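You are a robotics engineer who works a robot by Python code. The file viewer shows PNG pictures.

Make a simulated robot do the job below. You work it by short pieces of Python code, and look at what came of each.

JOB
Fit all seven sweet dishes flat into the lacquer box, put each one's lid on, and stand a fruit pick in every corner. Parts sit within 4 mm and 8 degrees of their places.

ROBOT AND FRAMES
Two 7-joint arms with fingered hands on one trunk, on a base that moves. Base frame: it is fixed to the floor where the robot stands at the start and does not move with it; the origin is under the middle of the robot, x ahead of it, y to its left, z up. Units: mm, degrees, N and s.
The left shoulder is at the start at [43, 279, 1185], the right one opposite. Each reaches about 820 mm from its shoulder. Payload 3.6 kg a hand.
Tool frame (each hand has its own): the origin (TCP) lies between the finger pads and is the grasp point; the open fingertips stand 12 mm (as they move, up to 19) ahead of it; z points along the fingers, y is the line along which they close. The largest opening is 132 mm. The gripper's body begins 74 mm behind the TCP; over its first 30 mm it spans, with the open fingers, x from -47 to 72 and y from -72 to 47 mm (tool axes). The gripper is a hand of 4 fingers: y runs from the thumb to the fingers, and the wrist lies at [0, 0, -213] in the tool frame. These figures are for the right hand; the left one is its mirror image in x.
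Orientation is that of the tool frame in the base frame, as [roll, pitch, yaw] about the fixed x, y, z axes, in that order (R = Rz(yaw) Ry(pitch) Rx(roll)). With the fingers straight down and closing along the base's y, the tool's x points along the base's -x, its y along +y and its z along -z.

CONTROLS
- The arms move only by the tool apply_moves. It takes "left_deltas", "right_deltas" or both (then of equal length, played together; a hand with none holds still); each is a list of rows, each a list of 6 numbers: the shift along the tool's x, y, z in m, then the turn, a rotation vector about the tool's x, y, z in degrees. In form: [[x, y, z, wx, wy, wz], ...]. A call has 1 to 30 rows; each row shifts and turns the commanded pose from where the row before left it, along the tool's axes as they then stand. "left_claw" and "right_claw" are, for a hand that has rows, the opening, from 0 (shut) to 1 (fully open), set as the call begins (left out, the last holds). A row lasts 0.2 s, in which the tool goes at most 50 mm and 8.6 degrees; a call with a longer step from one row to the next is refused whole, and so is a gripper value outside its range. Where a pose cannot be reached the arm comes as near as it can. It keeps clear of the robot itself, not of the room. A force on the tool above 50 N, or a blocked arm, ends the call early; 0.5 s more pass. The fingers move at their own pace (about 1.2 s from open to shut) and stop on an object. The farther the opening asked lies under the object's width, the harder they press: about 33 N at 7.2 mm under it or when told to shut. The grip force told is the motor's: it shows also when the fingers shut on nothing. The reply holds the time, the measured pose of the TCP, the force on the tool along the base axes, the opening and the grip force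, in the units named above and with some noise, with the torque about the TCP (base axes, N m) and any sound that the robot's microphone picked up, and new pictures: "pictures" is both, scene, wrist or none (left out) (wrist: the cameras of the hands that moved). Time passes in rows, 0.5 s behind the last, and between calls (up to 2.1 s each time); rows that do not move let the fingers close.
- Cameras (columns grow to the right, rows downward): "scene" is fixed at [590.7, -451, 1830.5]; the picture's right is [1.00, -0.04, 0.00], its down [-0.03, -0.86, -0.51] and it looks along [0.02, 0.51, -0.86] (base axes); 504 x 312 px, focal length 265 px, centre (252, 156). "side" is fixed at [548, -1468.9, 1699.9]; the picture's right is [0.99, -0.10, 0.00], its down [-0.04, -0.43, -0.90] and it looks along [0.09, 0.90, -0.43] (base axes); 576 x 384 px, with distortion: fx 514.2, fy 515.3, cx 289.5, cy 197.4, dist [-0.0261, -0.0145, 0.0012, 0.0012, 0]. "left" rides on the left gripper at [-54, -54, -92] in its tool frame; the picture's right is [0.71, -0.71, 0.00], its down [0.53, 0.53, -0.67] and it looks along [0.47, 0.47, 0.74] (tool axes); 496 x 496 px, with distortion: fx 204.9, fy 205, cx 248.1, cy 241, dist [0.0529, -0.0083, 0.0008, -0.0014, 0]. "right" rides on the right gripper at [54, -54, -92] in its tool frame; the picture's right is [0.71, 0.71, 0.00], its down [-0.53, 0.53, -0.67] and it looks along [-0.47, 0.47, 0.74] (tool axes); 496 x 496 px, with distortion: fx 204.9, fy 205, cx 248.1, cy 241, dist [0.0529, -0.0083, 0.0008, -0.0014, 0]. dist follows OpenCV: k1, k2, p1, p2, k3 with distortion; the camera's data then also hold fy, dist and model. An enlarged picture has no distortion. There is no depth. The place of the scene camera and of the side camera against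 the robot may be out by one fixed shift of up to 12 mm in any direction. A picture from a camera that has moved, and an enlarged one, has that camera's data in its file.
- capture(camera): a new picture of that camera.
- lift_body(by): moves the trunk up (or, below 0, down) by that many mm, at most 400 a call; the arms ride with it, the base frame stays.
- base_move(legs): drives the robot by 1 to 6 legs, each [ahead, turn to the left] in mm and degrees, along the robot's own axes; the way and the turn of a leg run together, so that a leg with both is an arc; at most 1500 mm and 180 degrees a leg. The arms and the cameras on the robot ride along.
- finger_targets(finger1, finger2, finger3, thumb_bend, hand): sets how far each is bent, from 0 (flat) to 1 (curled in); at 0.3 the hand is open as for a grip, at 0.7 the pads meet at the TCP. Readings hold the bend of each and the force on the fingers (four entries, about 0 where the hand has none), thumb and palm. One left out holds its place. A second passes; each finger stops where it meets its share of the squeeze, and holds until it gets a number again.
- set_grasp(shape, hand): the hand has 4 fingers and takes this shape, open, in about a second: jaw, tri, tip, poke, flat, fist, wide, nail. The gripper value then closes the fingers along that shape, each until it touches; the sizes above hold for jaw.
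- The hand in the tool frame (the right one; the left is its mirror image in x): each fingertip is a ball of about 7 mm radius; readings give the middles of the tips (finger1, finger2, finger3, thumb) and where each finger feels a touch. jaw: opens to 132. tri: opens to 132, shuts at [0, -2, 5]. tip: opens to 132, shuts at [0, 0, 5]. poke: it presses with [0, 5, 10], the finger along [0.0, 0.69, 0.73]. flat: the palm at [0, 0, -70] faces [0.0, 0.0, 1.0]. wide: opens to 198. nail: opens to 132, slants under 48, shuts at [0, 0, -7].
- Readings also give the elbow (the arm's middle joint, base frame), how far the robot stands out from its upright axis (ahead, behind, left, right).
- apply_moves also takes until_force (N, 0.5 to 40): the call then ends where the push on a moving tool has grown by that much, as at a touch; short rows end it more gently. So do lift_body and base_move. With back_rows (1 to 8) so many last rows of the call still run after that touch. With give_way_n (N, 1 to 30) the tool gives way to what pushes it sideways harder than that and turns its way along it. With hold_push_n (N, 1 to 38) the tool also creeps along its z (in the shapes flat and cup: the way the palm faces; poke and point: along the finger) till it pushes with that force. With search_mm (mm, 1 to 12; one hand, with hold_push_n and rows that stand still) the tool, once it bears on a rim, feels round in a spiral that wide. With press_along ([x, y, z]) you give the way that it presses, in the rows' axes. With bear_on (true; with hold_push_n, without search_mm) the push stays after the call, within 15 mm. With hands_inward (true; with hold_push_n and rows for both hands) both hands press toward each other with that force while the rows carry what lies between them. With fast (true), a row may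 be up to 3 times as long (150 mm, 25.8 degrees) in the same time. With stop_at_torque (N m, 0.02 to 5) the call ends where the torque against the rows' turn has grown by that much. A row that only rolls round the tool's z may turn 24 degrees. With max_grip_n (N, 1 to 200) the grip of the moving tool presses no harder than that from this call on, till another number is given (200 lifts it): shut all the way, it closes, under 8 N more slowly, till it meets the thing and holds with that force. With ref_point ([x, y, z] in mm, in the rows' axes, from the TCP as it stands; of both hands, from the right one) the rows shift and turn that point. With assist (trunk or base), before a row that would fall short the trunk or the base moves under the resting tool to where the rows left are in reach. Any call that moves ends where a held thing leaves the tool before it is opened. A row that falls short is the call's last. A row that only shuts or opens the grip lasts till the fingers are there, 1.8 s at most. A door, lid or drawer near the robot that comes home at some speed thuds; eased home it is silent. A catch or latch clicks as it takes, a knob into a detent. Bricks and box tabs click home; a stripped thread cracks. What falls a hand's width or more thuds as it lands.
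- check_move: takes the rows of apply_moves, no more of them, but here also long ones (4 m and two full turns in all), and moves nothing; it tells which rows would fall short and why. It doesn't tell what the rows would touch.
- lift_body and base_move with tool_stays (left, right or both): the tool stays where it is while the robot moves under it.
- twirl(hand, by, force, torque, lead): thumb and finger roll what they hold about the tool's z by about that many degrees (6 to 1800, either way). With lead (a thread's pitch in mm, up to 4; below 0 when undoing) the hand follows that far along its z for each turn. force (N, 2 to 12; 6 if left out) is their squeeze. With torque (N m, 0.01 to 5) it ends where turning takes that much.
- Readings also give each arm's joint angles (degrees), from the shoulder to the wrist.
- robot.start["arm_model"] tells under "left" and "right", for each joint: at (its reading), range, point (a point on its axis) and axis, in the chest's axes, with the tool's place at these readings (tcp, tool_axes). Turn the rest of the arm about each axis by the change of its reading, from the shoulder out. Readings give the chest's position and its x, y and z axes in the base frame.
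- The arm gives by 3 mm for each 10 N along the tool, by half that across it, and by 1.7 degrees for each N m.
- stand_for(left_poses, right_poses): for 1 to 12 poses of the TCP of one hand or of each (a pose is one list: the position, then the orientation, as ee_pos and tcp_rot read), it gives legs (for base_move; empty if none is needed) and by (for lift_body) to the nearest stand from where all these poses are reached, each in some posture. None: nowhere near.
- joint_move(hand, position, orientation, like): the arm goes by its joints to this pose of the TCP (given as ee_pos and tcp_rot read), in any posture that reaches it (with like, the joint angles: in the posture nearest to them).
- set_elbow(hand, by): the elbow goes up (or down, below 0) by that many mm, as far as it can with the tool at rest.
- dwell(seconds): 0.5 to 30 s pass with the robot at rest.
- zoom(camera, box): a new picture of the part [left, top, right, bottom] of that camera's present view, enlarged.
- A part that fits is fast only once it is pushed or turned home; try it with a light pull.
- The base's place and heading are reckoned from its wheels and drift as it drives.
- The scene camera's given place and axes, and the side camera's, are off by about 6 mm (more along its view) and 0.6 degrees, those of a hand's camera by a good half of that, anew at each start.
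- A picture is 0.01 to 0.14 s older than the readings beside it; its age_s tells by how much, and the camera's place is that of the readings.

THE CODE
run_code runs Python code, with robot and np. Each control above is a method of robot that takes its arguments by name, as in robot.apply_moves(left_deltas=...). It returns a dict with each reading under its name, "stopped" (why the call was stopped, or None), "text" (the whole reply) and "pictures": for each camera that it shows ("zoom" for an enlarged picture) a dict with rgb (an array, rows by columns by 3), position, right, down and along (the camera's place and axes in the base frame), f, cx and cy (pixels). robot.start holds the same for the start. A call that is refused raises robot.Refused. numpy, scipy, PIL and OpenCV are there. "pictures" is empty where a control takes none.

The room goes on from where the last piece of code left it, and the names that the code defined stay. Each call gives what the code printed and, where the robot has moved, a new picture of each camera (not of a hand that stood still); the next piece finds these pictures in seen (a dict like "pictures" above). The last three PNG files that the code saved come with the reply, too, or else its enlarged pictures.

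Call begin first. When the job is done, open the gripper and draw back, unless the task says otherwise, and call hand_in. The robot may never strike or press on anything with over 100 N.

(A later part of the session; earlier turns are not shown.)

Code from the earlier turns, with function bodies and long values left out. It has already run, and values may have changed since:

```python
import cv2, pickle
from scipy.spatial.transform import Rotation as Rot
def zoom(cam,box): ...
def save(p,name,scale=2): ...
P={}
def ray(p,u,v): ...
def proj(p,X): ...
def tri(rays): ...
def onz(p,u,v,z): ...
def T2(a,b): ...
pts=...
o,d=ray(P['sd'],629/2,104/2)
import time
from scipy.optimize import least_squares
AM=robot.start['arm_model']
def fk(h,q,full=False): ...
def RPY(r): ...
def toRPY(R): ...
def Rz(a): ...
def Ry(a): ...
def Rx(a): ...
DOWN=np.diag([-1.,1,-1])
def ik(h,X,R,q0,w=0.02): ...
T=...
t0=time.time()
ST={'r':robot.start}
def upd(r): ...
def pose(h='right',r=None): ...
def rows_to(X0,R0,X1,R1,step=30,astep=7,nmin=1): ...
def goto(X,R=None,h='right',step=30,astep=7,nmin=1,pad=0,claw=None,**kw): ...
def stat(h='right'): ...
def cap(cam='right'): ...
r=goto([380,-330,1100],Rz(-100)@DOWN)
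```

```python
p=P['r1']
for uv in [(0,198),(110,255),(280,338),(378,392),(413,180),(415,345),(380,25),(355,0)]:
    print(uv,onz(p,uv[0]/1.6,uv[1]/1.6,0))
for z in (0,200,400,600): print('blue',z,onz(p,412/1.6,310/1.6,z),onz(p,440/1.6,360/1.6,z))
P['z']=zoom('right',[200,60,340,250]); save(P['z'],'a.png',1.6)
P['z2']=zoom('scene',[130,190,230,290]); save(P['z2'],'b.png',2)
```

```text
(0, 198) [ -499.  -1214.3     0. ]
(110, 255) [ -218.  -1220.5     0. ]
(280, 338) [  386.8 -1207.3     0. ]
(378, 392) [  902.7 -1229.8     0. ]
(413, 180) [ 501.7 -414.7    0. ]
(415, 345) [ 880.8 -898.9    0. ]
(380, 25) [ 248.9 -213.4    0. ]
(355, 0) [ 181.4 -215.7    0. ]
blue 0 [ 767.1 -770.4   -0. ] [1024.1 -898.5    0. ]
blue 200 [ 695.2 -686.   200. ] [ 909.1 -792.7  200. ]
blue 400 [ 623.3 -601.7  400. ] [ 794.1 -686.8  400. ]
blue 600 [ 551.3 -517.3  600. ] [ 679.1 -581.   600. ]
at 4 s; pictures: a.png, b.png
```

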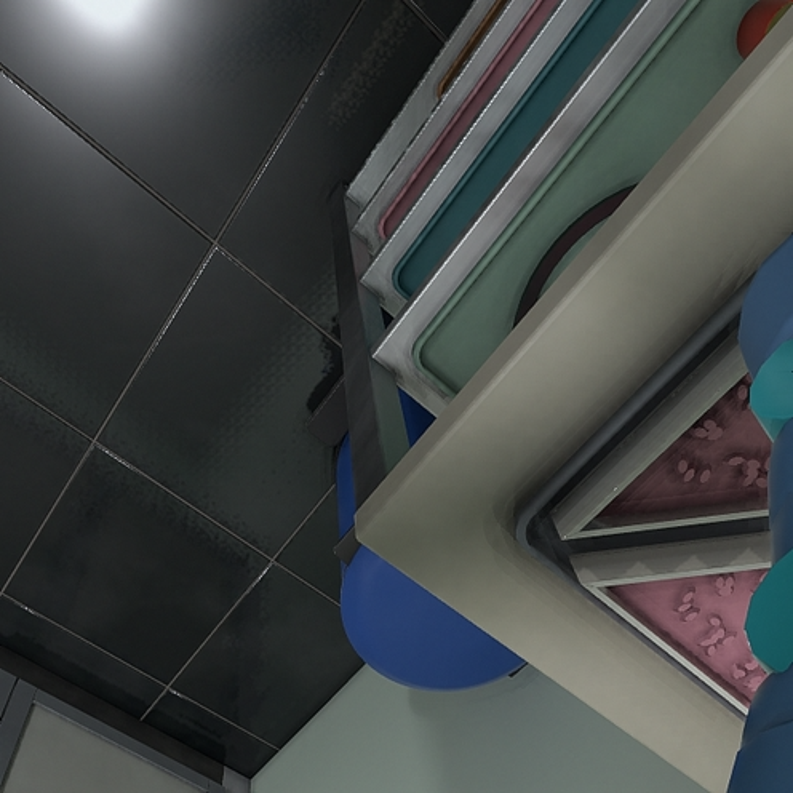

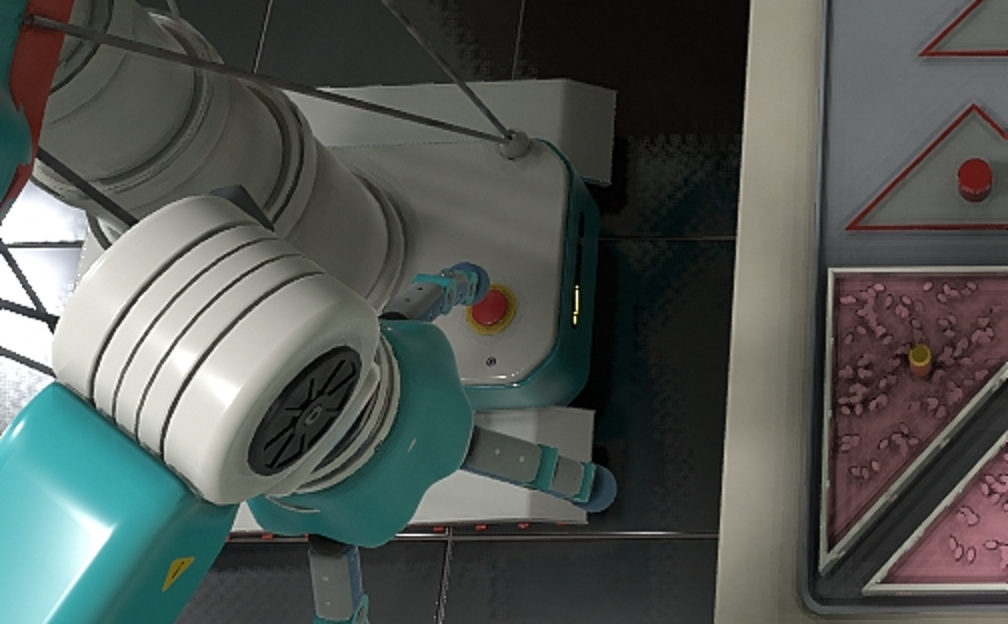

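```python
r=upd(robot.base_move(legs=[[0,109]])); print(r['robot x, y, heading'],r['stopped'])
r=upd(robot.base_move(legs=[[-555,0]])); print(r['robot x, y, heading'],r['stopped'])
h=r['robot x, y, heading'][2]
r=upd(robot.base_move(legs=[[0,88.1-h]])); print(r['text'])
```

```text
[64.8, 23.1, 103.3] None
[198.5, -529.4, 102.1] None
time: 14.4
left_ee_pos: [-115.2, -184.2, 1121.7]
left_tcp_rot: [179.9, 0.0, -91.4]
left_contact_force: [0.2, -0.2, 1.2]
left_ft_torque: [-0.01, 0.01, 0.02]
left_grip_width: 131.8
left_grip_force: 0.0
left_shape: jaw
left_bend: [0.3, 0.3, 0.3, 0.3]
left_finger forces: [0.0, 0.1, 0.0, 0.1, 0.0, 0.0]
left_fingertips: [[-73.0, -0.7, 4.6], [0.5, 73.2, 4.6], [72.7, 0.3, 5.1], [0.1, -72.0, 4.6]]
left_joint angles: [63.2, 74.4, -26.3, 125.1, -70.4, 114.9, -21.5]
left_elbow: [-348.5, -296.6, 1204.5]
right_ee_pos: [525.1, -154.2, 1100.0]
right_tcp_rot: [-179.9, 0.1, 168.9]
right_contact_force: [-0.9, -0.7, 0.6]
right_ft_torque: [-0.04, -0.01, -0.01]
right_grip_width: 132.3
right_grip_force: 0.1
right_shape: jaw
right_bend: [0.3, 0.3, 0.3, 0.3]
right_finger forces: [0.1, 0.0, 0.0, 0.0, 0.0, 0.0]
right_fingertips: [[71.9, 0.4, 4.5], [0.5, 72.1, 5.7], [-71.5, -0.3, 5.3], [-0.7, -73.5, 5.2]]
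right_joint angles: [74.8, 81.4, -49.7, 117.4, 106.4, -102.0, 65.4]
right_elbow: [736.7, -343.4, 1246.9]
trunk travel left (down, up): [-454.0, 221.0]
robot x, y, heading: [189.4, -524.2, 88.5]
stands out: [461.0, 259.0, 613.0, 609.0]
chest position: [188.0, -521.6, 1177.5]
chest axes: [[0.0245, 0.9995, -0.0201], [-0.9997, 0.0245, -0.0002], [0.0003, 0.0201, 0.9998]]
at 14 s; pictures: scene, right, left, side
```

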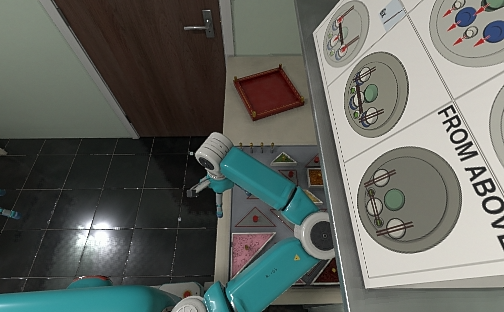

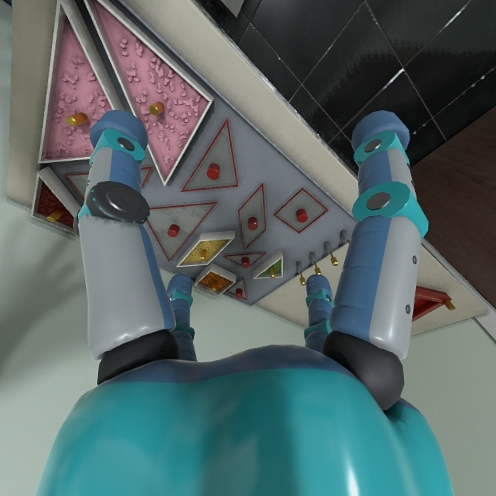

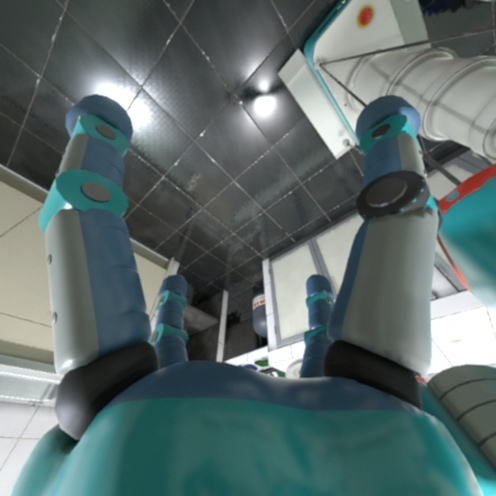

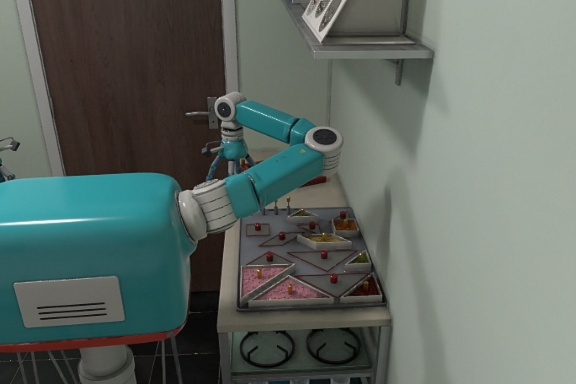

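```python
np.set_printoptions(precision=2,suppress=True,linewidth=160)
t0=time.time()
for i in range(4):
    r=robot.dwell(seconds=0.5); upd(r); p=cap()
    X,R=pose()
    Rc=np.array([p['right'],p['down'],p['along']]).T
    print(r['time'],X,r['right_tcp_rot'],p['position'],R.T@(p['position']-X),toRPY(R.T@Rc),r['robot x, y, heading'])
print(time.time()-t0);t0=time.time()
for i in range(3):
    z=zoom('right',[160,140,330,310]); print(z['position'],z['right'],z['f'],z['cx'],z['cy'],z['rgb'].shape)
print(time.time()-t0)
save(z,'a.png',2)
z=zoom('right',[20,0,240,220]); save(z,'b.png',2);print(z['f'],z['cx'],z['cy'])
z=zoom('scene',[160,250,260,312]); save(z,'c.png',2)
print(repr(p['right']),p['right'][0],p['position'][0],r['right_ee_pos'])
```

```text
14.9 [ 525.2 -153.7 1099.9] [-179.8, 0.1, 168.9] [ 462.6 -196.4 1192.2] [ 53.05 -54.28 -92.2 ] [-41.8    0.13  45.05] [189.5, -523.9, 88.5]
15.4 [ 525.2 -154.  1099.9] [-179.8, 0.1, 168.9] [ 462.5 -196.6 1192.2] [ 53.16 -54.2  -92.2 ] [-41.8    0.13  45.04] [189.4, -524.2, 88.5]
15.9 [ 525.2 -153.9 1099.9] [-179.8, 0.1, 168.9] [ 462.5 -196.6 1192.2] [ 53.15 -54.29 -92.2 ] [-41.8    0.12  45.04] [189.4, -524.2, 88.5]
16.4 [ 525.2 -153.9 1099.8] [-179.8, 0.1, 168.9] [ 462.5 -196.5 1192.2] [ 53.16 -54.2  -92.3 ] [-41.8    0.12  45.04] [189.4, -524.2, 88.5]
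5.346839427947998
[ 462.5 -196.5 1192.2] [-0.56  0.83 -0.  ] 603.1 256.4 293.9 (496, 496, 3)
[ 462.5 -196.5 1192.2] [-0.56  0.83 -0.  ] 603.1 256.4 293.9 (496, 496, 3)
[ 462.5 -196.5 1192.2] [-0.56  0.83 -0.  ] 603.1 256.4 293.9 (496, 496, 3)
2.1160080432891846
485.7 513.3 543.5
array([-0.56,  0.83, -0.  ]) -0.5571 462.5 [525.2, -153.9, 1099.8]
at 16 s; pictures: scene, side, a.png, b.png, c.png
```

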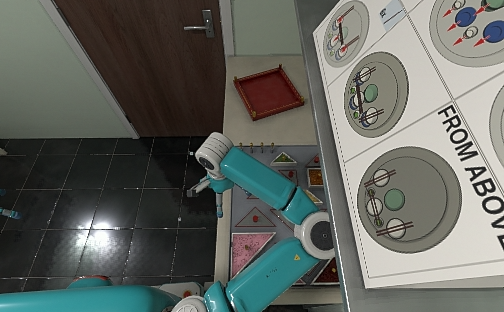

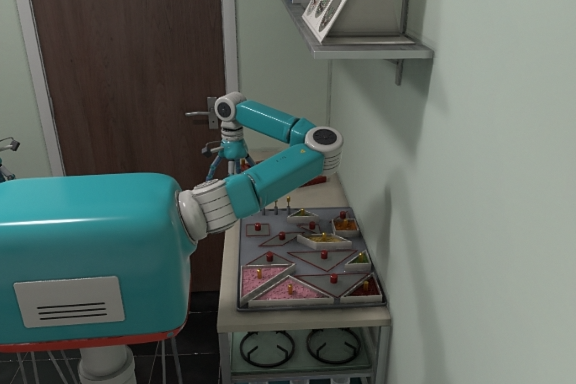

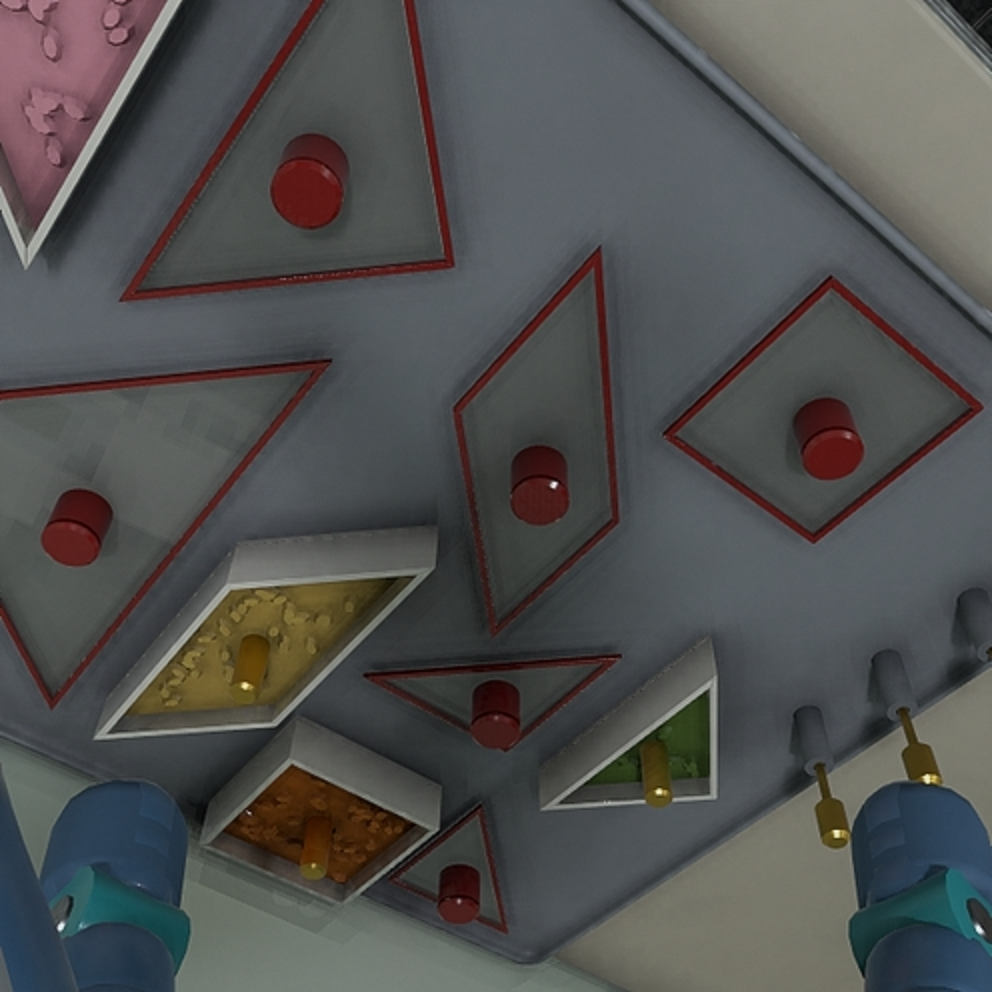

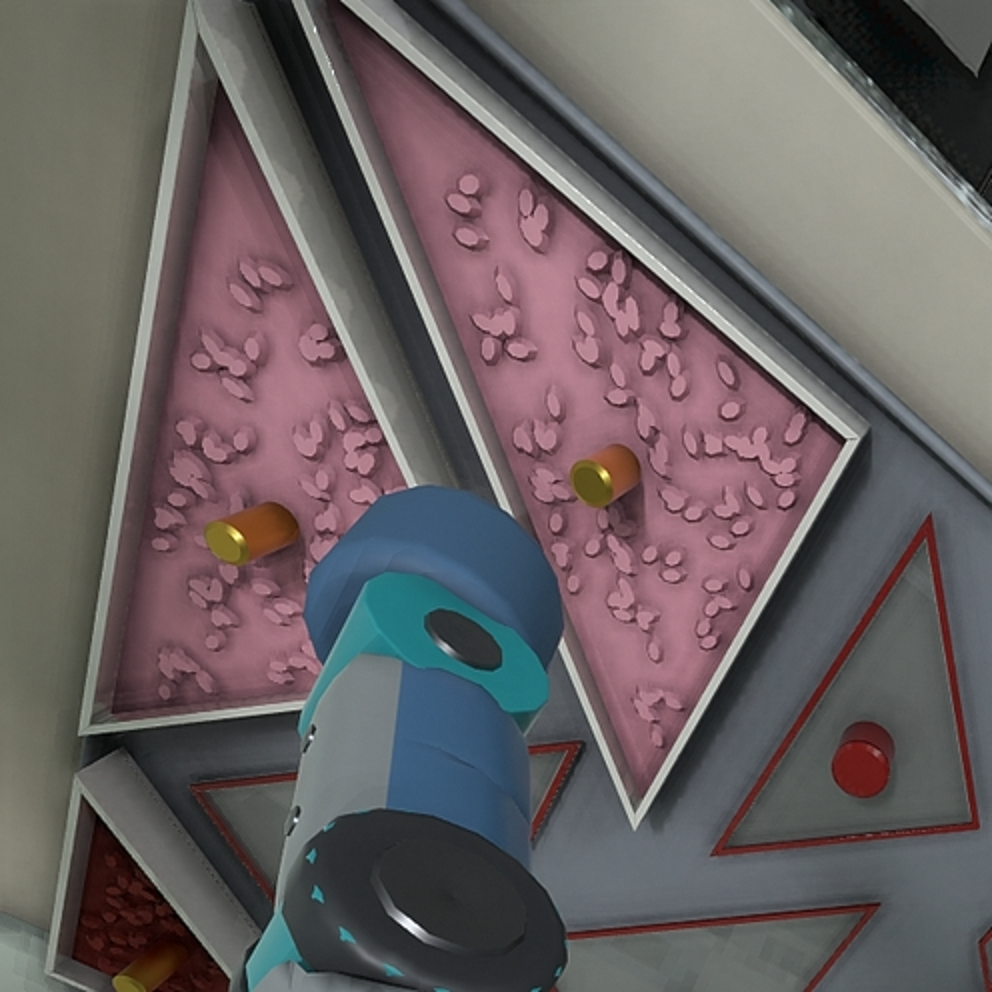

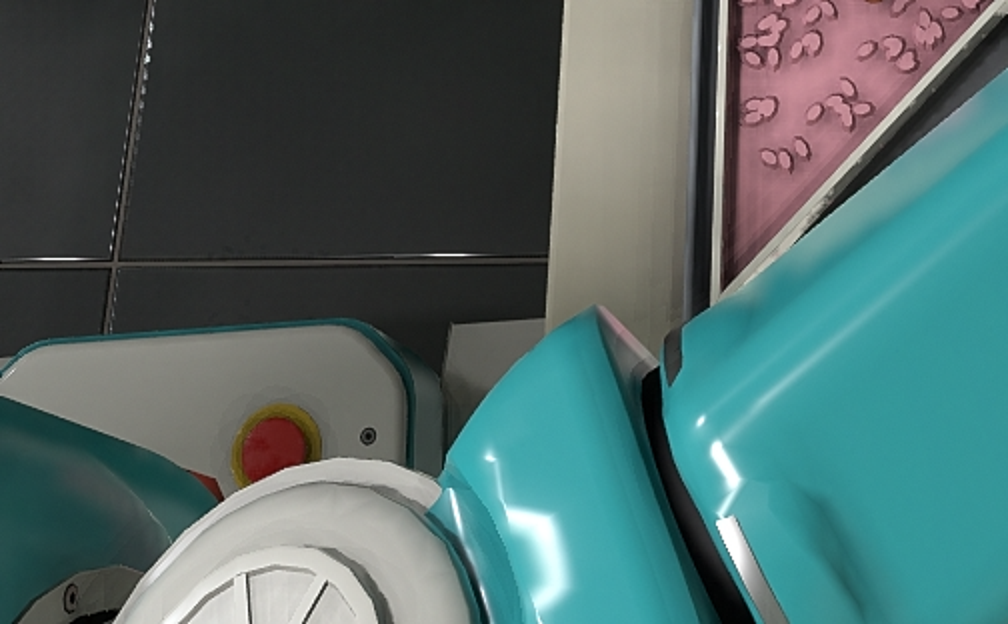

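```python
VB=[[0,0,180,180],[158,0,338,180],[316,0,496,180],[0,165,180,345],[158,165,338,345],[316,165,496,345]]
def view(boxes=VB,settle=0.5):
    if settle: upd(robot.dwell(seconds=settle))
    r=ST['r']; X,R=pose()
    v={'X':X,'R':R,'base':np.array(r['robot x, y, heading']),'q':np.array(r['right_joint angles']),'w':r['right_grip_width'],'tips':np.array(r['right_fingertips']),'z':[zoom('right',b) for b in boxes],'boxes':boxes}
    return v
def D(a,tilt=0,az=0):
    # fingers down, yaw a; tilt: fingers lean toward azimuth az
    return Rz(az)@Ry(-tilt)@Rz(-az)@Rz(a)@DOWN
V=[]
for X,R in [([640,-160,1010],D(0)),([700,-120,980],D(-45)),([700,-100,1000],D(-100)),([720,-60,990],D(40)),([690,-80,1020],D(95)),([680,-120,980],D(150))]:
    r=goto(X,R); stat(); print('   elbow',r['right_elbow'])
    if r['stopped']: break
    V.append(view())
```

```text
right pos [638.2, -158.4, 1011.3] rot [179.8, -0.2, 180.0] F [-0.4, -1.1, 0.2] T [0.02, -0.06, 0.04] w 132.3 gf 0.1 q [55.3, 95.6, -51.6, 114.0, 99.5, -85.7, 32.1] base [189.4, -524.2, 88.5]
   elbow [768.9, -417.2, 1241.3]
right pos [703.5, -121.4, 977.7] rot [-179.6, 0.2, 135.0] F [0.2, -0.1, 0.8] T [0.0, -0.03, 0.0] w 132.3 gf 0.0 q [52.9, 90.9, -54.1, 97.4, 96.3, -84.4, 63.5] base [189.4, -524.2, 88.5]
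   elbow [768.4, -402.8, 1221.1]
right pos [698.0, -99.5, 1001.6] rot [179.8, -0.1, 79.8] F [-0.3, -0.6, -1.1] T [-0.04, 0.0, -0.03] w 132.3 gf 0.1 q [57.7, 87.7, -54.5, 93.2, 95.6, -88.5, 118.6] base [189.4, -524.2, 88.5]
   elbow [759.0, -381.5, 1221.3]
right pos [720.8, -59.3, 989.5] rot [179.8, -0.5, -139.9] F [0.5, 0.6, 0.0] T [0.02, 0.02, 0.01] w 132.3 gf 0.0 q [58.8, 79.6, -53.4, 78.4, 91.8, -90.8, -29.6] base [189.4, -524.2, 88.5]
   elbow [747.6, -350.4, 1201.5]
right pos [689.5, -79.4, 1022.4] rot [-179.6, 0.1, -85.0] F [-0.1, 0.4, -0.3] T [0.03, -0.01, -0.02] w 132.3 gf 0.1 q [58.6, 83.0, -48.7, 89.3, 92.9, -95.0, -76.3] base [189.4, -524.2, 88.5]
   elbow [757.8, -360.4, 1208.9]
right pos [681.2, -121.4, 978.1] rot [-179.9, 0.1, -29.6] F [0.1, 0.1, -1.3] T [0.01, -0.05, 0.03] w 132.3 gf 0.0 q [51.4, 89.8, -50.4, 101.1, 95.0, -85.9, -127.3] base [189.4, -524.2, 88.5]
   elbow [764.8, -398.3, 1209.8]
at 33 s; pictures: scene, right, side, 087_zoom.png, 088_zoom.png, 089_zoom.png
```

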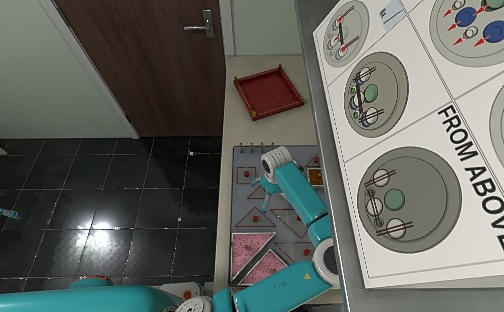

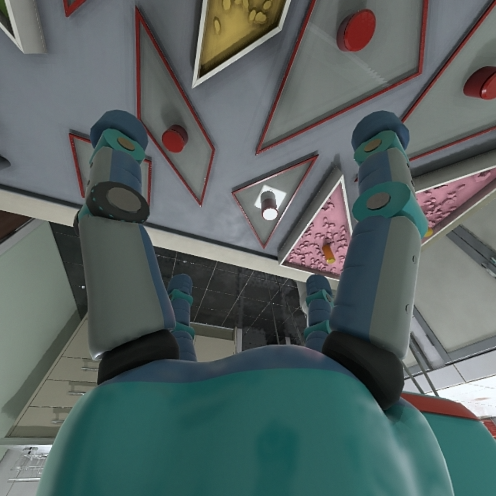

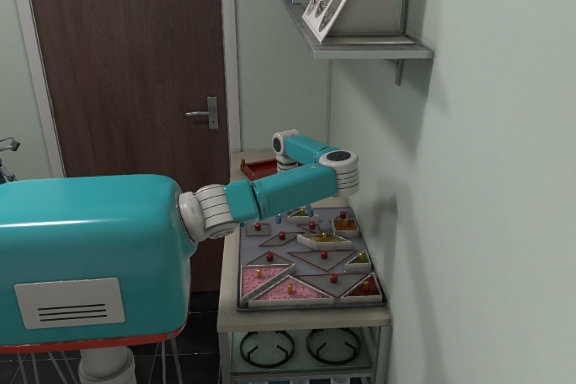

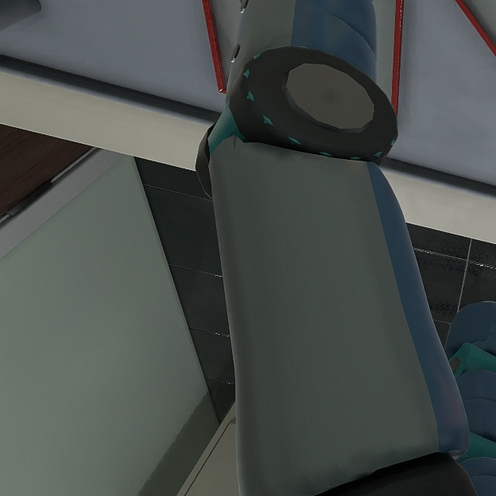

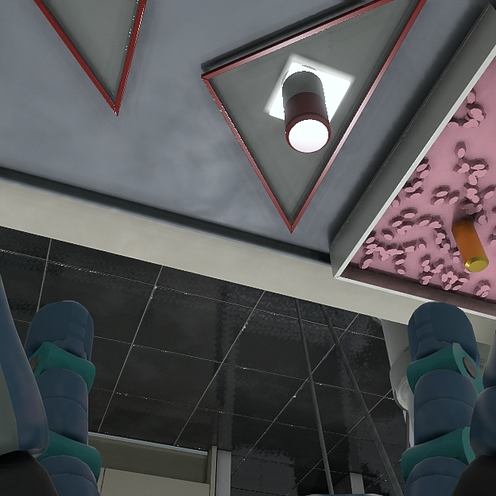

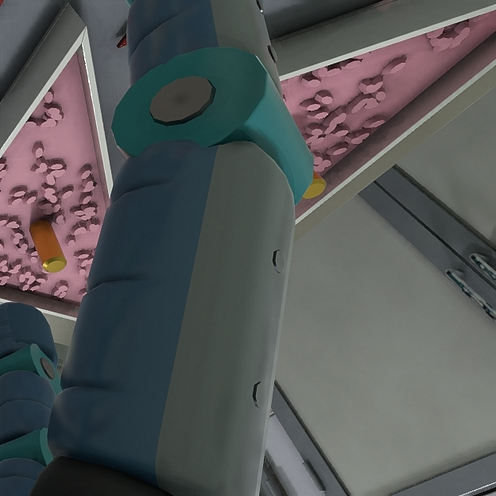

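```python
def camT(p): return np.array(p['position'],float),np.array([p['right'],p['down'],p['along']],float).T
for v in V:
    o,Rc=camT(v['z'][0]); print(v['X'],toRPY(v['R']),v['R'].T@(o-v['X']),toRPY(v['R'].T@Rc))
HE=np.zeros(6) # correction in camera frame: shift mm, rotvec deg
def vcam(v,he=None):
    he=HE if he is None else he
    o=np.mean([z['position'] for z in v['z']],0); Rc=camT(v['z'][0])[1]
    U,_,Wt=np.linalg.svd(Rc);Rc=U@Wt
    return o+Rc@he[:3], Rc@Rot.from_rotvec(he[3:],degrees=True).as_matrix()
def tonorm(cam,X):
    c=(np.asarray(X,float)-cam[0])@cam[1]
    return c[...,:2]/np.maximum(c[...,2:],1e-3)
def sample(v,n):
    # n: (...,2) normalised coords -> rgb float, valid
    sh=n.shape[:-1]; n2=n.reshape(-1,2)
    out=np.zeros((len(n2),3),np.float32); best=np.zeros(len(n2))
    from scipy.ndimage import map_coordinates
    for z in v['z']:
        H,W=z['rgb'].shape[:2]
        u=z['cx']+z['f']*n2[:,0]+PO; w=z['cy']+z['f']*n2[:,1]+PO
        m=np.minimum(np.minimum(u,W-1-u),np.minimum(w,H-1-w))
        sc=np.where(m>1,np.minimum(m,12)*z['f']+m*1e-2,0)
        k=sc>best
        if k.any():
            for c in range(3): out[k,c]=map_coordinates(z['rgb'][...,c].astype(np.float32),[w[k],u[k]],order=1)
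            best[k]=sc[k]
    return out.reshape(sh+(3,)),(best>0).reshape(sh)
PO=-0.5
def ortho(v,z,x0,x1,y0,y1,s=2.,cam=None,grid=50):
    cam=cam or vcam(v)
    xs=x0+np.arange(int((x1-x0)*s))/s; ys=y1-np.arange(int((y1-y0)*s))/s
    G=np.stack(list(np.meshgrid(xs,ys))+[np.full((len(ys),len(xs)),z)],-1)
    im,ok=sample(v,tonorm(cam,G)); im=np.ascontiguousarray(np.clip(im,0,255).astype(np.uint8))
    if grid:
        for x in np.arange(np.ceil(x0/grid)*grid,x1,grid):
            cv2.line(im,(int((x-x0)*s),0),(int((x-x0)*s),10),(255,255,0),1);cv2.putText(im,str(int(x)),(int((x-x0)*s)+2,22),0,0.4,(255,255,0),1)
        for y in np.arange(np.ceil(y0/grid)*grid,y1,grid):
            cv2.line(im,(0,int((y1-y)*s)),(10,int((y1-y)*s)),(255,255,0),1);cv2.putText(im,str(int(y)),(12,int((y1-y)*s)+4),0,0.4,(255,255,0),1)
    return im
save(ortho(V[1],850,470,950,-420,200,1.7),'a.png',1)
save(ortho(V[2],850,470,950,-420,200,1.7),'b.png',1)
save(ortho(V[4],850,470,950,-420,200,1.7),'c.png',1)
```

```text
[ 637.8 -158.7 1011.1] [179.7  -0.2 180. ] [ 52.72 -53.12 -92.6 ] [-41.82   0.01  45.03]
[ 703.4 -121.6  977.9] [-179.7    0.2  135.3] [ 56.31 -53.58 -92.72] [-41.84   0.06  45.06]
[ 698.1  -99.7 1001.3] [179.7  -0.1  79.9] [ 55.84 -53.62 -92.08] [-41.95  -0.14  45.09]
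[720.6 -59.4 989.6] [ 179.7   -0.5 -140.2] [ 52.07 -54.16 -93.33] [-41.91  -0.15  44.97]
[ 689.6  -79.5 1022.3] [-179.7    0.1  -85.1] [ 53.93 -55.46 -91.71] [-41.86  -0.04  44.99]
[ 681.6 -121.5  978.5] [-179.9    0.1  -29.6] [ 53.16 -53.68 -92.7 ] [-41.95   0.07  45.04]
at 33 s; pictures: a.png, b.png, c.png
```

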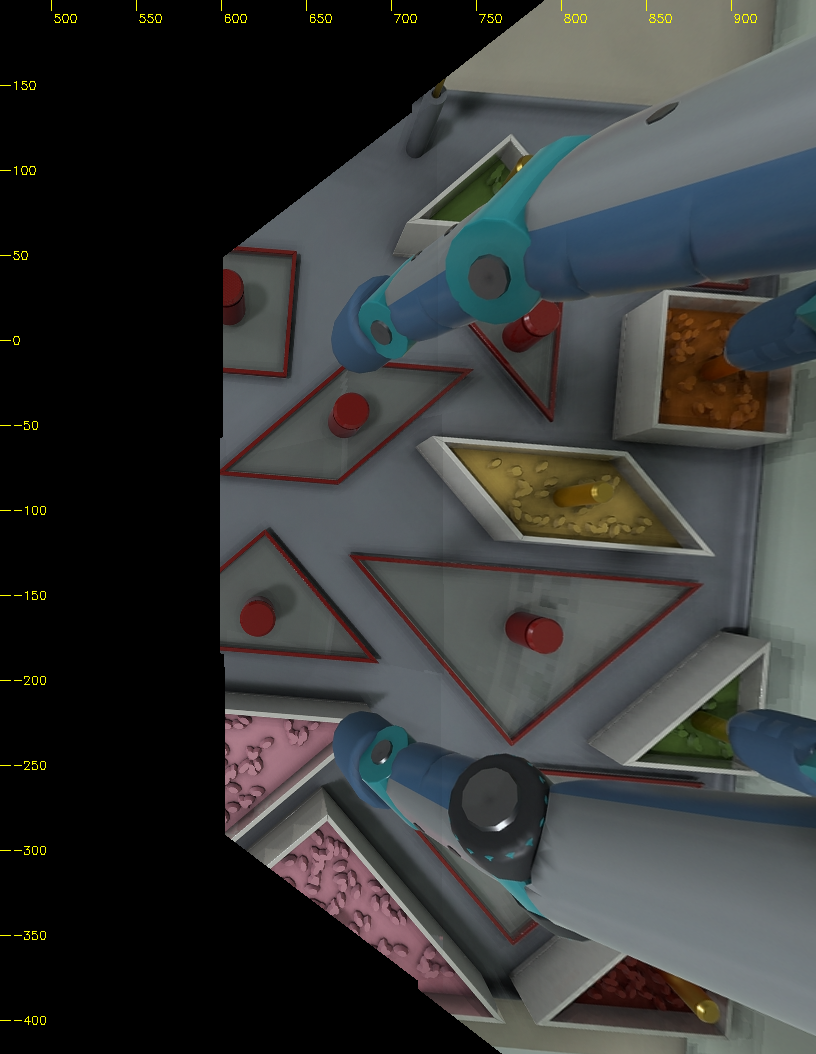

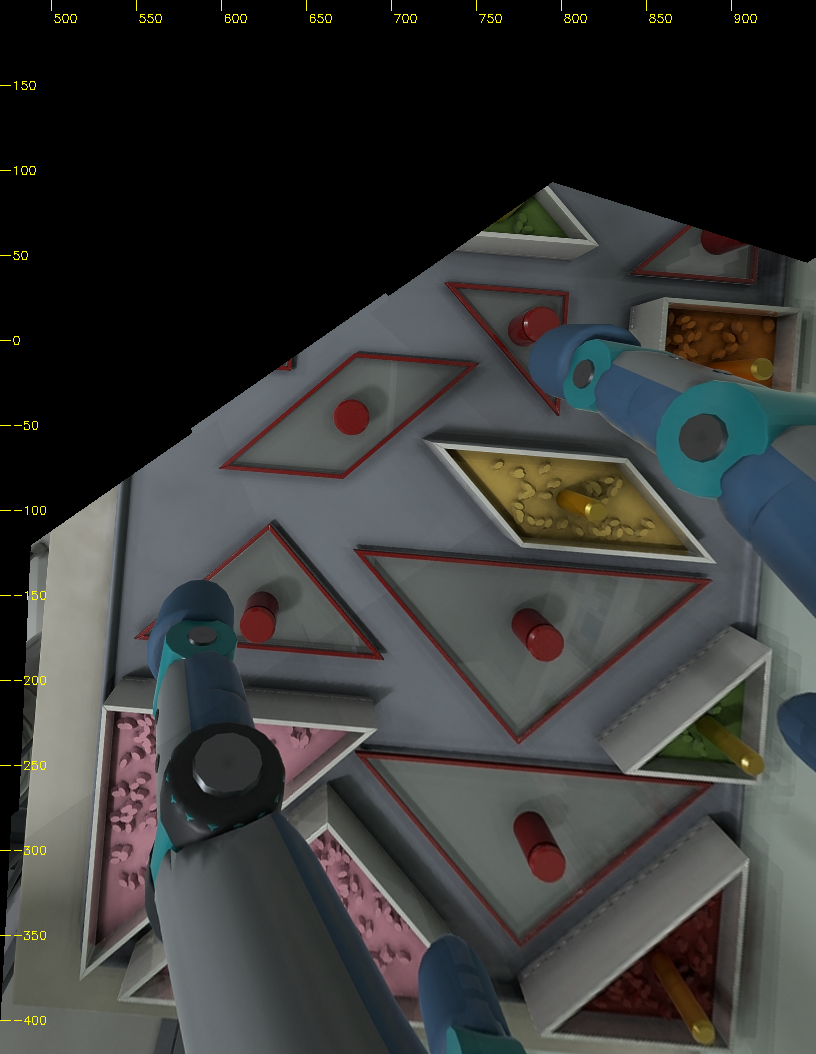

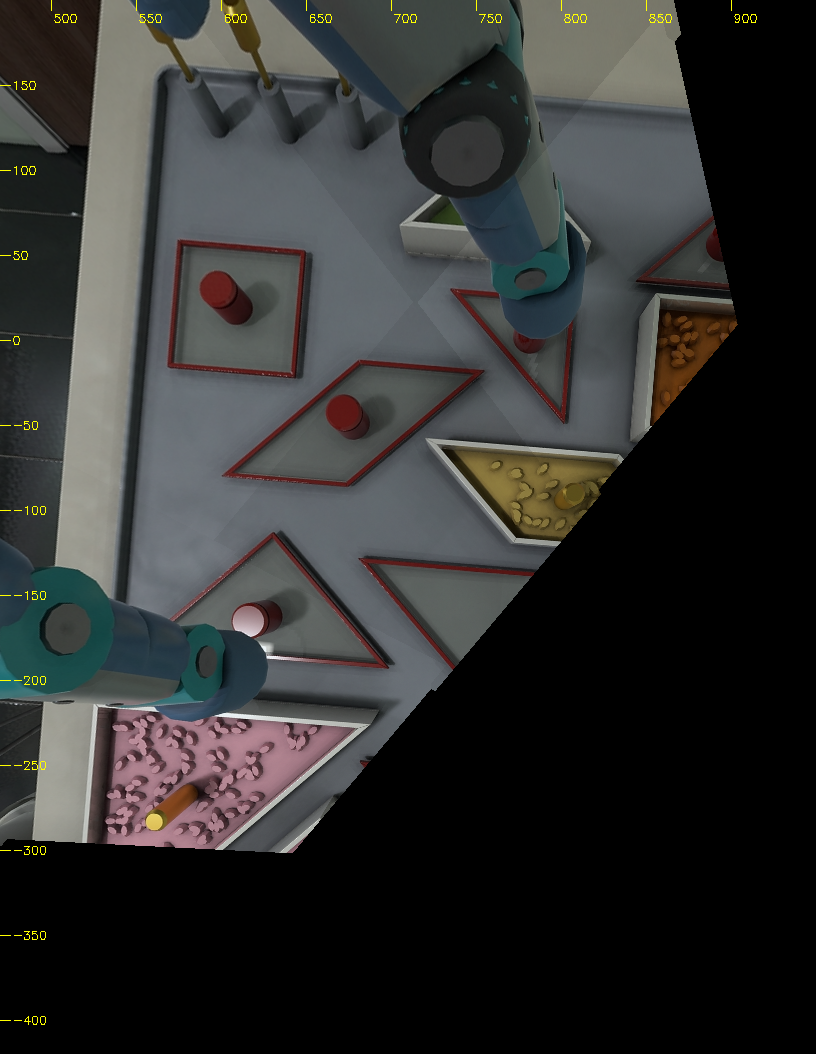

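```python
def px(l,x0=470,y1=200,s=1.7): return np.array([[x0+u/s,y1-v/s] for u,v in l])
def ccw(p):
    a=np.sum(p[:,0]*np.roll(p[:,1],-1)-p[:,1]*np.roll(p[:,0],-1)); return p if a>0 else p[::-1].copy()
def inset(p,d):
    n=len(p);out=[]
    for i in range(n):
        a=p[i]-p[i-1];b=p[(i+1)%n]-p[i];a/=np.linalg.norm(a);b/=np.linalg.norm(b)
        na=np.array([-a[1],a[0]]);nb=np.array([-b[1],b[0]])
        out.append(p[i]+d*(na+nb)/(1+na@nb))
    return np.array(out)
LID={'P':[(220,467),(344,478),(478,363),(357,352)],'M':[(135,638),(383,659),(270,523)],'L2':[(355,548),(519,743),(711,579)],'L1':[(355,752),(522,946),(712,786)],'S1':[(446,282),(559,415),(569,292)],'S2':[(632,273),(756,283),(765,160)],'Q':[(165,366),(294,376),(303,248),(175,238)]}
LID={k:inset(ccw(px(v)),1.3) for k,v in LID.items()}
def backz(cam,n,z):
    d=np.concatenate([n,np.ones(n.shape[:-1]+(1,))],-1)@cam[1].T
    return cam[0]+d*((z-cam[0][2])/d[...,2])[...,None]
def ridge_obs(v,cam,poly,z,w,ds=3.,wmin=1.5,wmax=7,feat=None,thr=0.25):
    obs=[];t=np.arange(-w-3,w+3.01,0.1)
    for i in range(len(poly)):
        a=poly[i];b=poly[(i+1)%len(poly)];L=np.linalg.norm(b-a);e=(b-a)/L;nn=np.array([e[1],-e[0]])
        s=np.arange(9,L-9,ds)
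        G=a+s[:,None,None]*e+t[None,:,None]*nn; G=np.concatenate([G,np.full(G.shape[:2]+(1,),z)],-1)
        N=tonorm(cam,G); im,ok=sample(v,N)
        f=(im[...,0]-0.5*(im[...,1]+im[...,2]))/(im.mean(-1)+25) if feat is None else feat(im)
        f0=(im[...,0]-0.5*(im[...,1]+im[...,2])) if feat is None else f
        for j in range(len(s)):
            if not ok[j].all(): continue
            m=np.abs(t)<=w; k=np.argmax(np.where(m,f[j],-9))
            if f[j,k]<thr: continue
            g=f[j]; h=0.45*g[k]
            l=k
            while l>0 and g[l]>h: l-=1
            r_=k
            while r_<len(t)-1 and g[r_]>h: r_+=1
            if l==0 or r_==len(t)-1: continue
            tl=t[l]+0.1*(h-g[l])/(g[l+1]-g[l]);tr=t[r_]-0.1*(h-g[r_])/(g[r_-1]-g[r_])
            if not wmin<tr-tl<wmax: continue
            c=np.r_[a+s[j]*e+nn*(tl+tr)/2,z]
            obs.append((i,*tonorm(cam,c),tr-tl))
    return np.array(obs).reshape(-1,4)
def linedist(poly,idx,xy):
    a=poly[idx];b=poly[(idx+1)%len(poly)];e=b-a;e=e/np.linalg.norm(e,axis=1)[:,None]
    return (xy[:,0]-a[:,0])*e[:,1]-(xy[:,1]-a[:,1])*e[:,0]
def adj(cam,d): return cam[0]+d[:3],Rot.from_rotvec(d[3:],degrees=True).as_matrix()@cam[1]
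keys=list(LID); ZL=850.; DV=np.zeros((len(V),6))
def pack(): return np.r_[HE,ZL,DV.ravel(),np.concatenate([LID[k].ravel() for k in keys])]
def unpack(x):
    he=x[:6];zl=x[6];dv=x[7:7+6*len(V)].reshape(-1,6);i=7+6*len(V);L={}
    for k in keys: n=LID[k].size;L[k]=x[i:i+n].reshape(-1,2);i+=n
    return he,zl,dv,L
def runBA(ws,sp=0.5,sr=0.1):
  global HE,ZL,DV,LID,OB
  for w in ws:
    OB={(i,k):ridge_obs(v,adj(vcam(v),DV[i]),LID[k],ZL,w) for i,v in enumerate(V) for k in keys}
    x0=pack()
    def res(x,split=False):
        he,zl,dv,L=unpack(x);out=[];cams=[adj(vcam(v,he),dv[i]) for i,v in enumerate(V)]
        for (i,k),o in OB.items():
            if len(o): out.append(linedist(L[k],o[:,0].astype(int),backz(cams[i],o[:,1:3],zl)))
        out=np.concatenate(out)
        if split: return out
        rob=np.sign(out)*np.sqrt(2*np.log1p((out/0.3)**2/2)) if w<4 else out/np.sqrt(1+np.abs(out))
        return np.r_[rob*0.5,(dv/np.array([sp]*3+[sr]*3)).ravel(),he/np.array([4,4,4,.5,.5,.5]),(x-x0)*0.01]
    s=least_squares(res,x0,max_nfev=20); HE,ZL,DV,LID=unpack(s.x); e=res(s.x,True)
    print(w,len(e),'mad',np.median(np.abs(e)),'HE',HE,'ZL',ZL)
runBA([7,4,2,2],1.0,0.15)
print(DV)
for i,v in enumerate(V):
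    o,Rc=camT(v['z'][0]); print('reading-derived minus given cam',v['X']+v['R']@np.array([54,-54,-92])-o)
for k in keys:
    p=LID[k];e=np.roll(p,-1,0)-p; print(k,p.mean(0),np.linalg.norm(e,axis=1),np.degrees(np.arctan2(e[:,1],e[:,0])))
```

```text
7 2229 mad 0.056863468917995874 HE [-0.33 -0.74 -0.58  0.15 -0.13 -0.05] ZL 833.9514209014652
4 2715 mad 0.04277236965477682 HE [-0.36 -1.37 -1.13  0.16 -0.13 -0.09] ZL 830.4145562795117
2 2785 mad 0.03450919964040011 HE [-0.27 -1.26 -1.08  0.14 -0.13 -0.11] ZL 831.1661780704086
2 2780 mad 0.03552414577358576 HE [-0.28 -1.25 -1.07  0.14 -0.13 -0.11] ZL 831.1634376648888
[[-0.28  0.19  0.23  0.01 -0.02  0.03]
 [ 0.44 -0.47  0.13 -0.04 -0.06 -0.04]
 [ 0.15 -0.21 -0.14  0.1  -0.02  0.02]
 [-0.33 -0.38 -0.36  0.02  0.05  0.02]
 [-0.72  0.06 -0.58  0.04 -0.    0.  ]
 [ 0.73  0.81  0.72  0.09 -0.04 -0.04]]
reading-derived minus given cam [-1.28 -0.88 -0.6 ]
reading-derived minus given cam [ 1.34 -1.93 -0.71]
reading-derived minus given cam [-0.69 -1.74 -0.09]
reading-derived minus given cam [-1.6  -1.11 -1.32]
reading-derived minus given cam [-1.45 -0.19  0.29]
reading-derived minus given cam [ 0.89 -0.14 -0.7 ]
P [674.52 -43.59] [ 75.54 109.55  75.73 109.27] [  -4.81   40.32  175.34 -139.69]
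M [ 619.95 -164.48] [153.1  108.32 108.22] [  -4.73  130.29 -139.7 ]
L2 [ 787.45 -175.53] [156.16 156.45 221.06] [-49.76  40.24 175.29]
L1 [ 788.3  -303.24] [157.04 156.21 221.2 ] [-49.73  40.42 175.19]
S1 [785.58  10.76] [105.39  74.68  74.44] [-49.76  85.29 175.36]
S2 [907.06  68.05] [ 74.73  74.39 105.23] [  -4.72   85.51 -139.73]
Q [601.24  28.23] [77.7  77.84 77.74 77.31] [ -4.75  85.33 175.64 -94.64]
at 33 s; pictures: none, as the robot has not moved
```

```python
CMD={'X':np.array([680.,-120,980]),'R':D(150)}
def cgo(X,R=None,step=30,astep=7,nmin=1,pad=0,claw=None,**kw):
    R=CMD['R'] if R is None else R
    rows=rows_to(CMD['X'],CMD['R'],X,R,step,astep,nmin)+[[0.]*6]*pad
    while rows:
        a={'right_deltas':rows[:30]};rows=rows[30:]
        if claw is not None: a['right_claw']=claw
        r=upd(robot.apply_moves(**a,**kw))
        if r.get('stopped'): break
    CMD['X']=np.array(X,float);CMD['R']=R
    return r
RC0=np.array([[1,1,0],[-1,1,0],[0,0,0]],float); RC0[0]/=np.sqrt(2)
_a=np.array([-54,54,92-5.]); 
Rm=RPY([-41.88,0,45.0])
def tcp_from_cam(p):
    o,Rc=camT(p); R=Rc@Rm.T; return o-R@np.array([54,-54,-92]),R
for X,R in [([800,-230,1000],D(100)),([780,-250,1120],D(45)),([600,-230,1100],D(0)),([590,-60,960],D(-45)),([720,-20,1100],D(-90,20,-90)),([700,-200,960],D(-30,20,0))]:
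    r=cgo(X,R)
    if r['stopped']: break
    V.append(view()); v=V[-1]; Xc,Rc=tcp_from_cam(v['z'][0])
    print('read-cmd',v['X']-X,'cam-cmd',Xc-X,'rot',Rot.from_matrix(v['R']@R.T).as_rotvec(degrees=True),Rot.from_matrix(Rc@R.T).as_rotvec(degrees=True),v['q'],r['right_elbow'],r['chest position'])
DV=np.vstack([DV,np.zeros((len(V)-len(DV),6))])
runBA([7,4,2,2],1.0,0.15)
for i,v in enumerate(V):
    o,Rc=camT(v['z'][0]); print(DV[i],v['X']+v['R']@np.array([54,-54,-92])-o,sum(len(OB[i,k]) for k in keys))
for k in keys:
    p=LID[k];e=np.roll(p,-1,0)-p; print(k,p.mean(0),np.linalg.norm(e,axis=1),np.degrees(np.arctan2(e[:,1],e[:,0])))
save(ortho(V[7],ZL,470,950,-420,200,1.7),'a.png',1)
```

```text
read-cmd [ 2.1 -1.3 -0.6] cam-cmd [ 1.66 -2.07  0.74] rot [0.2  0.03 0.1 ] [ 0.1  -0.04 -0.06] [  37.4  116.8  -55.3  101.5  112.4  -69.8 -103.5] [758.0, -503.8, 1302.4] [188.2, -522.0, 1174.9]
read-cmd [ 1.4 -1.1 -1.2] cam-cmd [ 2.48 -0.63 -0.18] rot [ 0.21 -0.21  0.1 ] [ 0.31 -0.19  0.24] [ 39.4 126.9 -43.3 101.9 121.5 -84.2 -49.9] [731.6, -539.5, 1344.5] [188.3, -522.2, 1174.9]
read-cmd [-0.2  0.  -2.6] cam-cmd [ 1.03  1.42 -2.56] rot [ 0.  -0.1  0.1] [ 0.05 -0.11  0.15] [ 39.1 102.5 -16.6 126.  113.  -98.   41.9] [770.9, -456.5, 1262.4] [188.3, -522.1, 1174.8]
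read-cmd [-0.5 -0.2 -1.8] cam-cmd [-0.21 -0.49 -0.9 ] rot [ 0.21  0.07 -0.1 ] [ 0.2  -0.08  0.07] [ 51.3  66.3 -39.4  95.4  80.4 -99.3  78.5] [720.7, -314.0, 1128.6] [188.2, -522.2, 1174.8]
read-cmd [-3.   0.1 -3.8] cam-cmd [-2.16 -0.16 -2.17] rot [0.3 0.  1. ] [ 0.32 -0.07  0.81] [  94.2   49.7  -92.6   14.5  101.2 -115.9   69.5] [603.3, -213.4, 1251.9] [188.1, -521.6, 1176.1]
read-cmd [ 0.5 -3.1 -5.9] cam-cmd [ 1.82 -1.67 -4.57] rot [ 0.17 -0.07  0.52] [ 0.15 -0.12  0.52] [  86.1  101.  -101.   125.1   77.4  -78.5   71.7] [764.3, -434.9, 1271.9] [188.6, -522.5, 1173.8]
7 6075 mad 0.06367998485130144 HE [-0.21 -1.03 -1.8   0.2  -0.24  0.02] ZL 831.1180025447775
4 6152 mad 0.06182338791410902 HE [-0.19 -1.05 -1.8   0.19 -0.24  0.03] ZL 831.0947001776806
2 6176 mad 0.05235584832026907 HE [-0.07 -1.09 -1.62  0.18 -0.26  0.02] ZL 831.2730536636217
2 6178 mad 0.05233692537339385 HE [-0.07 -1.09 -1.61  0.18 -0.26  0.02] ZL 831.2715184649104
[-0.46  0.12  0.33  0.04 -0.07  0.04] [-1.28 -0.88 -0.6 ] 591
[ 0.53 -0.72  0.15 -0.03 -0.14 -0.03] [ 1.34 -1.93 -0.71] 478
[ 0.37 -0.53  0.05  0.07 -0.07  0.04] [-0.69 -1.74 -0.09] 589
[-0.14 -0.38 -0.2   0.03  0.02  0.03] [-1.6  -1.11 -1.32] 365
[-0.89  0.06 -0.31  0.03 -0.03  0.  ] [-1.45 -0.19  0.29] 397
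[ 0.69  0.64  0.84  0.04 -0.03 -0.02] [ 0.89 -0.14 -0.7 ] 359
[ 1.01  0.61 -0.96  0.09  0.01  0.03] [ 0.69  0.79 -1.49] 574
[-0.6  -0.02 -0.89 -0.09  0.    0.  ] [-1.31 -0.31 -0.88] 699
[-0.45  0.1   1.11 -0.03 -0.03 -0.01] [-1.27 -1.29  0.01] 640
[ 0.44  0.13  0.22  0.06  0.17 -0.07] [-0.05  0.49 -0.71] 456
[-0.25 -0.22 -0.69 -0.03  0.01  0.  ] [-1.02  0.1  -1.59] 632
[-0.25  0.2   0.35  0.06  0.03  0.  ] [-1.27 -1.46 -1.25] 398
P [674.86 -43.67] [ 75.8  109.81  75.81 109.74] [  -4.95   40.14  175.12 -139.88]
M [ 619.81 -164.61] [153.42 108.54 108.52] [  -4.88  130.1  -139.86]
L2 [ 787.67 -176.2 ] [156.62 156.88 221.7 ] [-49.92  40.07 175.12]
L1 [ 788.24 -304.25] [157.06 156.68 221.62] [-49.93  40.18 175.05]
S1 [786.31  10.52] [105.62  74.74  74.68] [-49.87  85.13 175.17]
S2 [908.36  67.65] [ 74.88  74.46 105.49] [  -4.82   85.3  -139.91]
Q [601.75  28.45] [77.73 77.87 77.68 77.43] [ -4.86  85.19 175.46 -94.85]
at 50 s; pictures: scene, right, side, a.png
```

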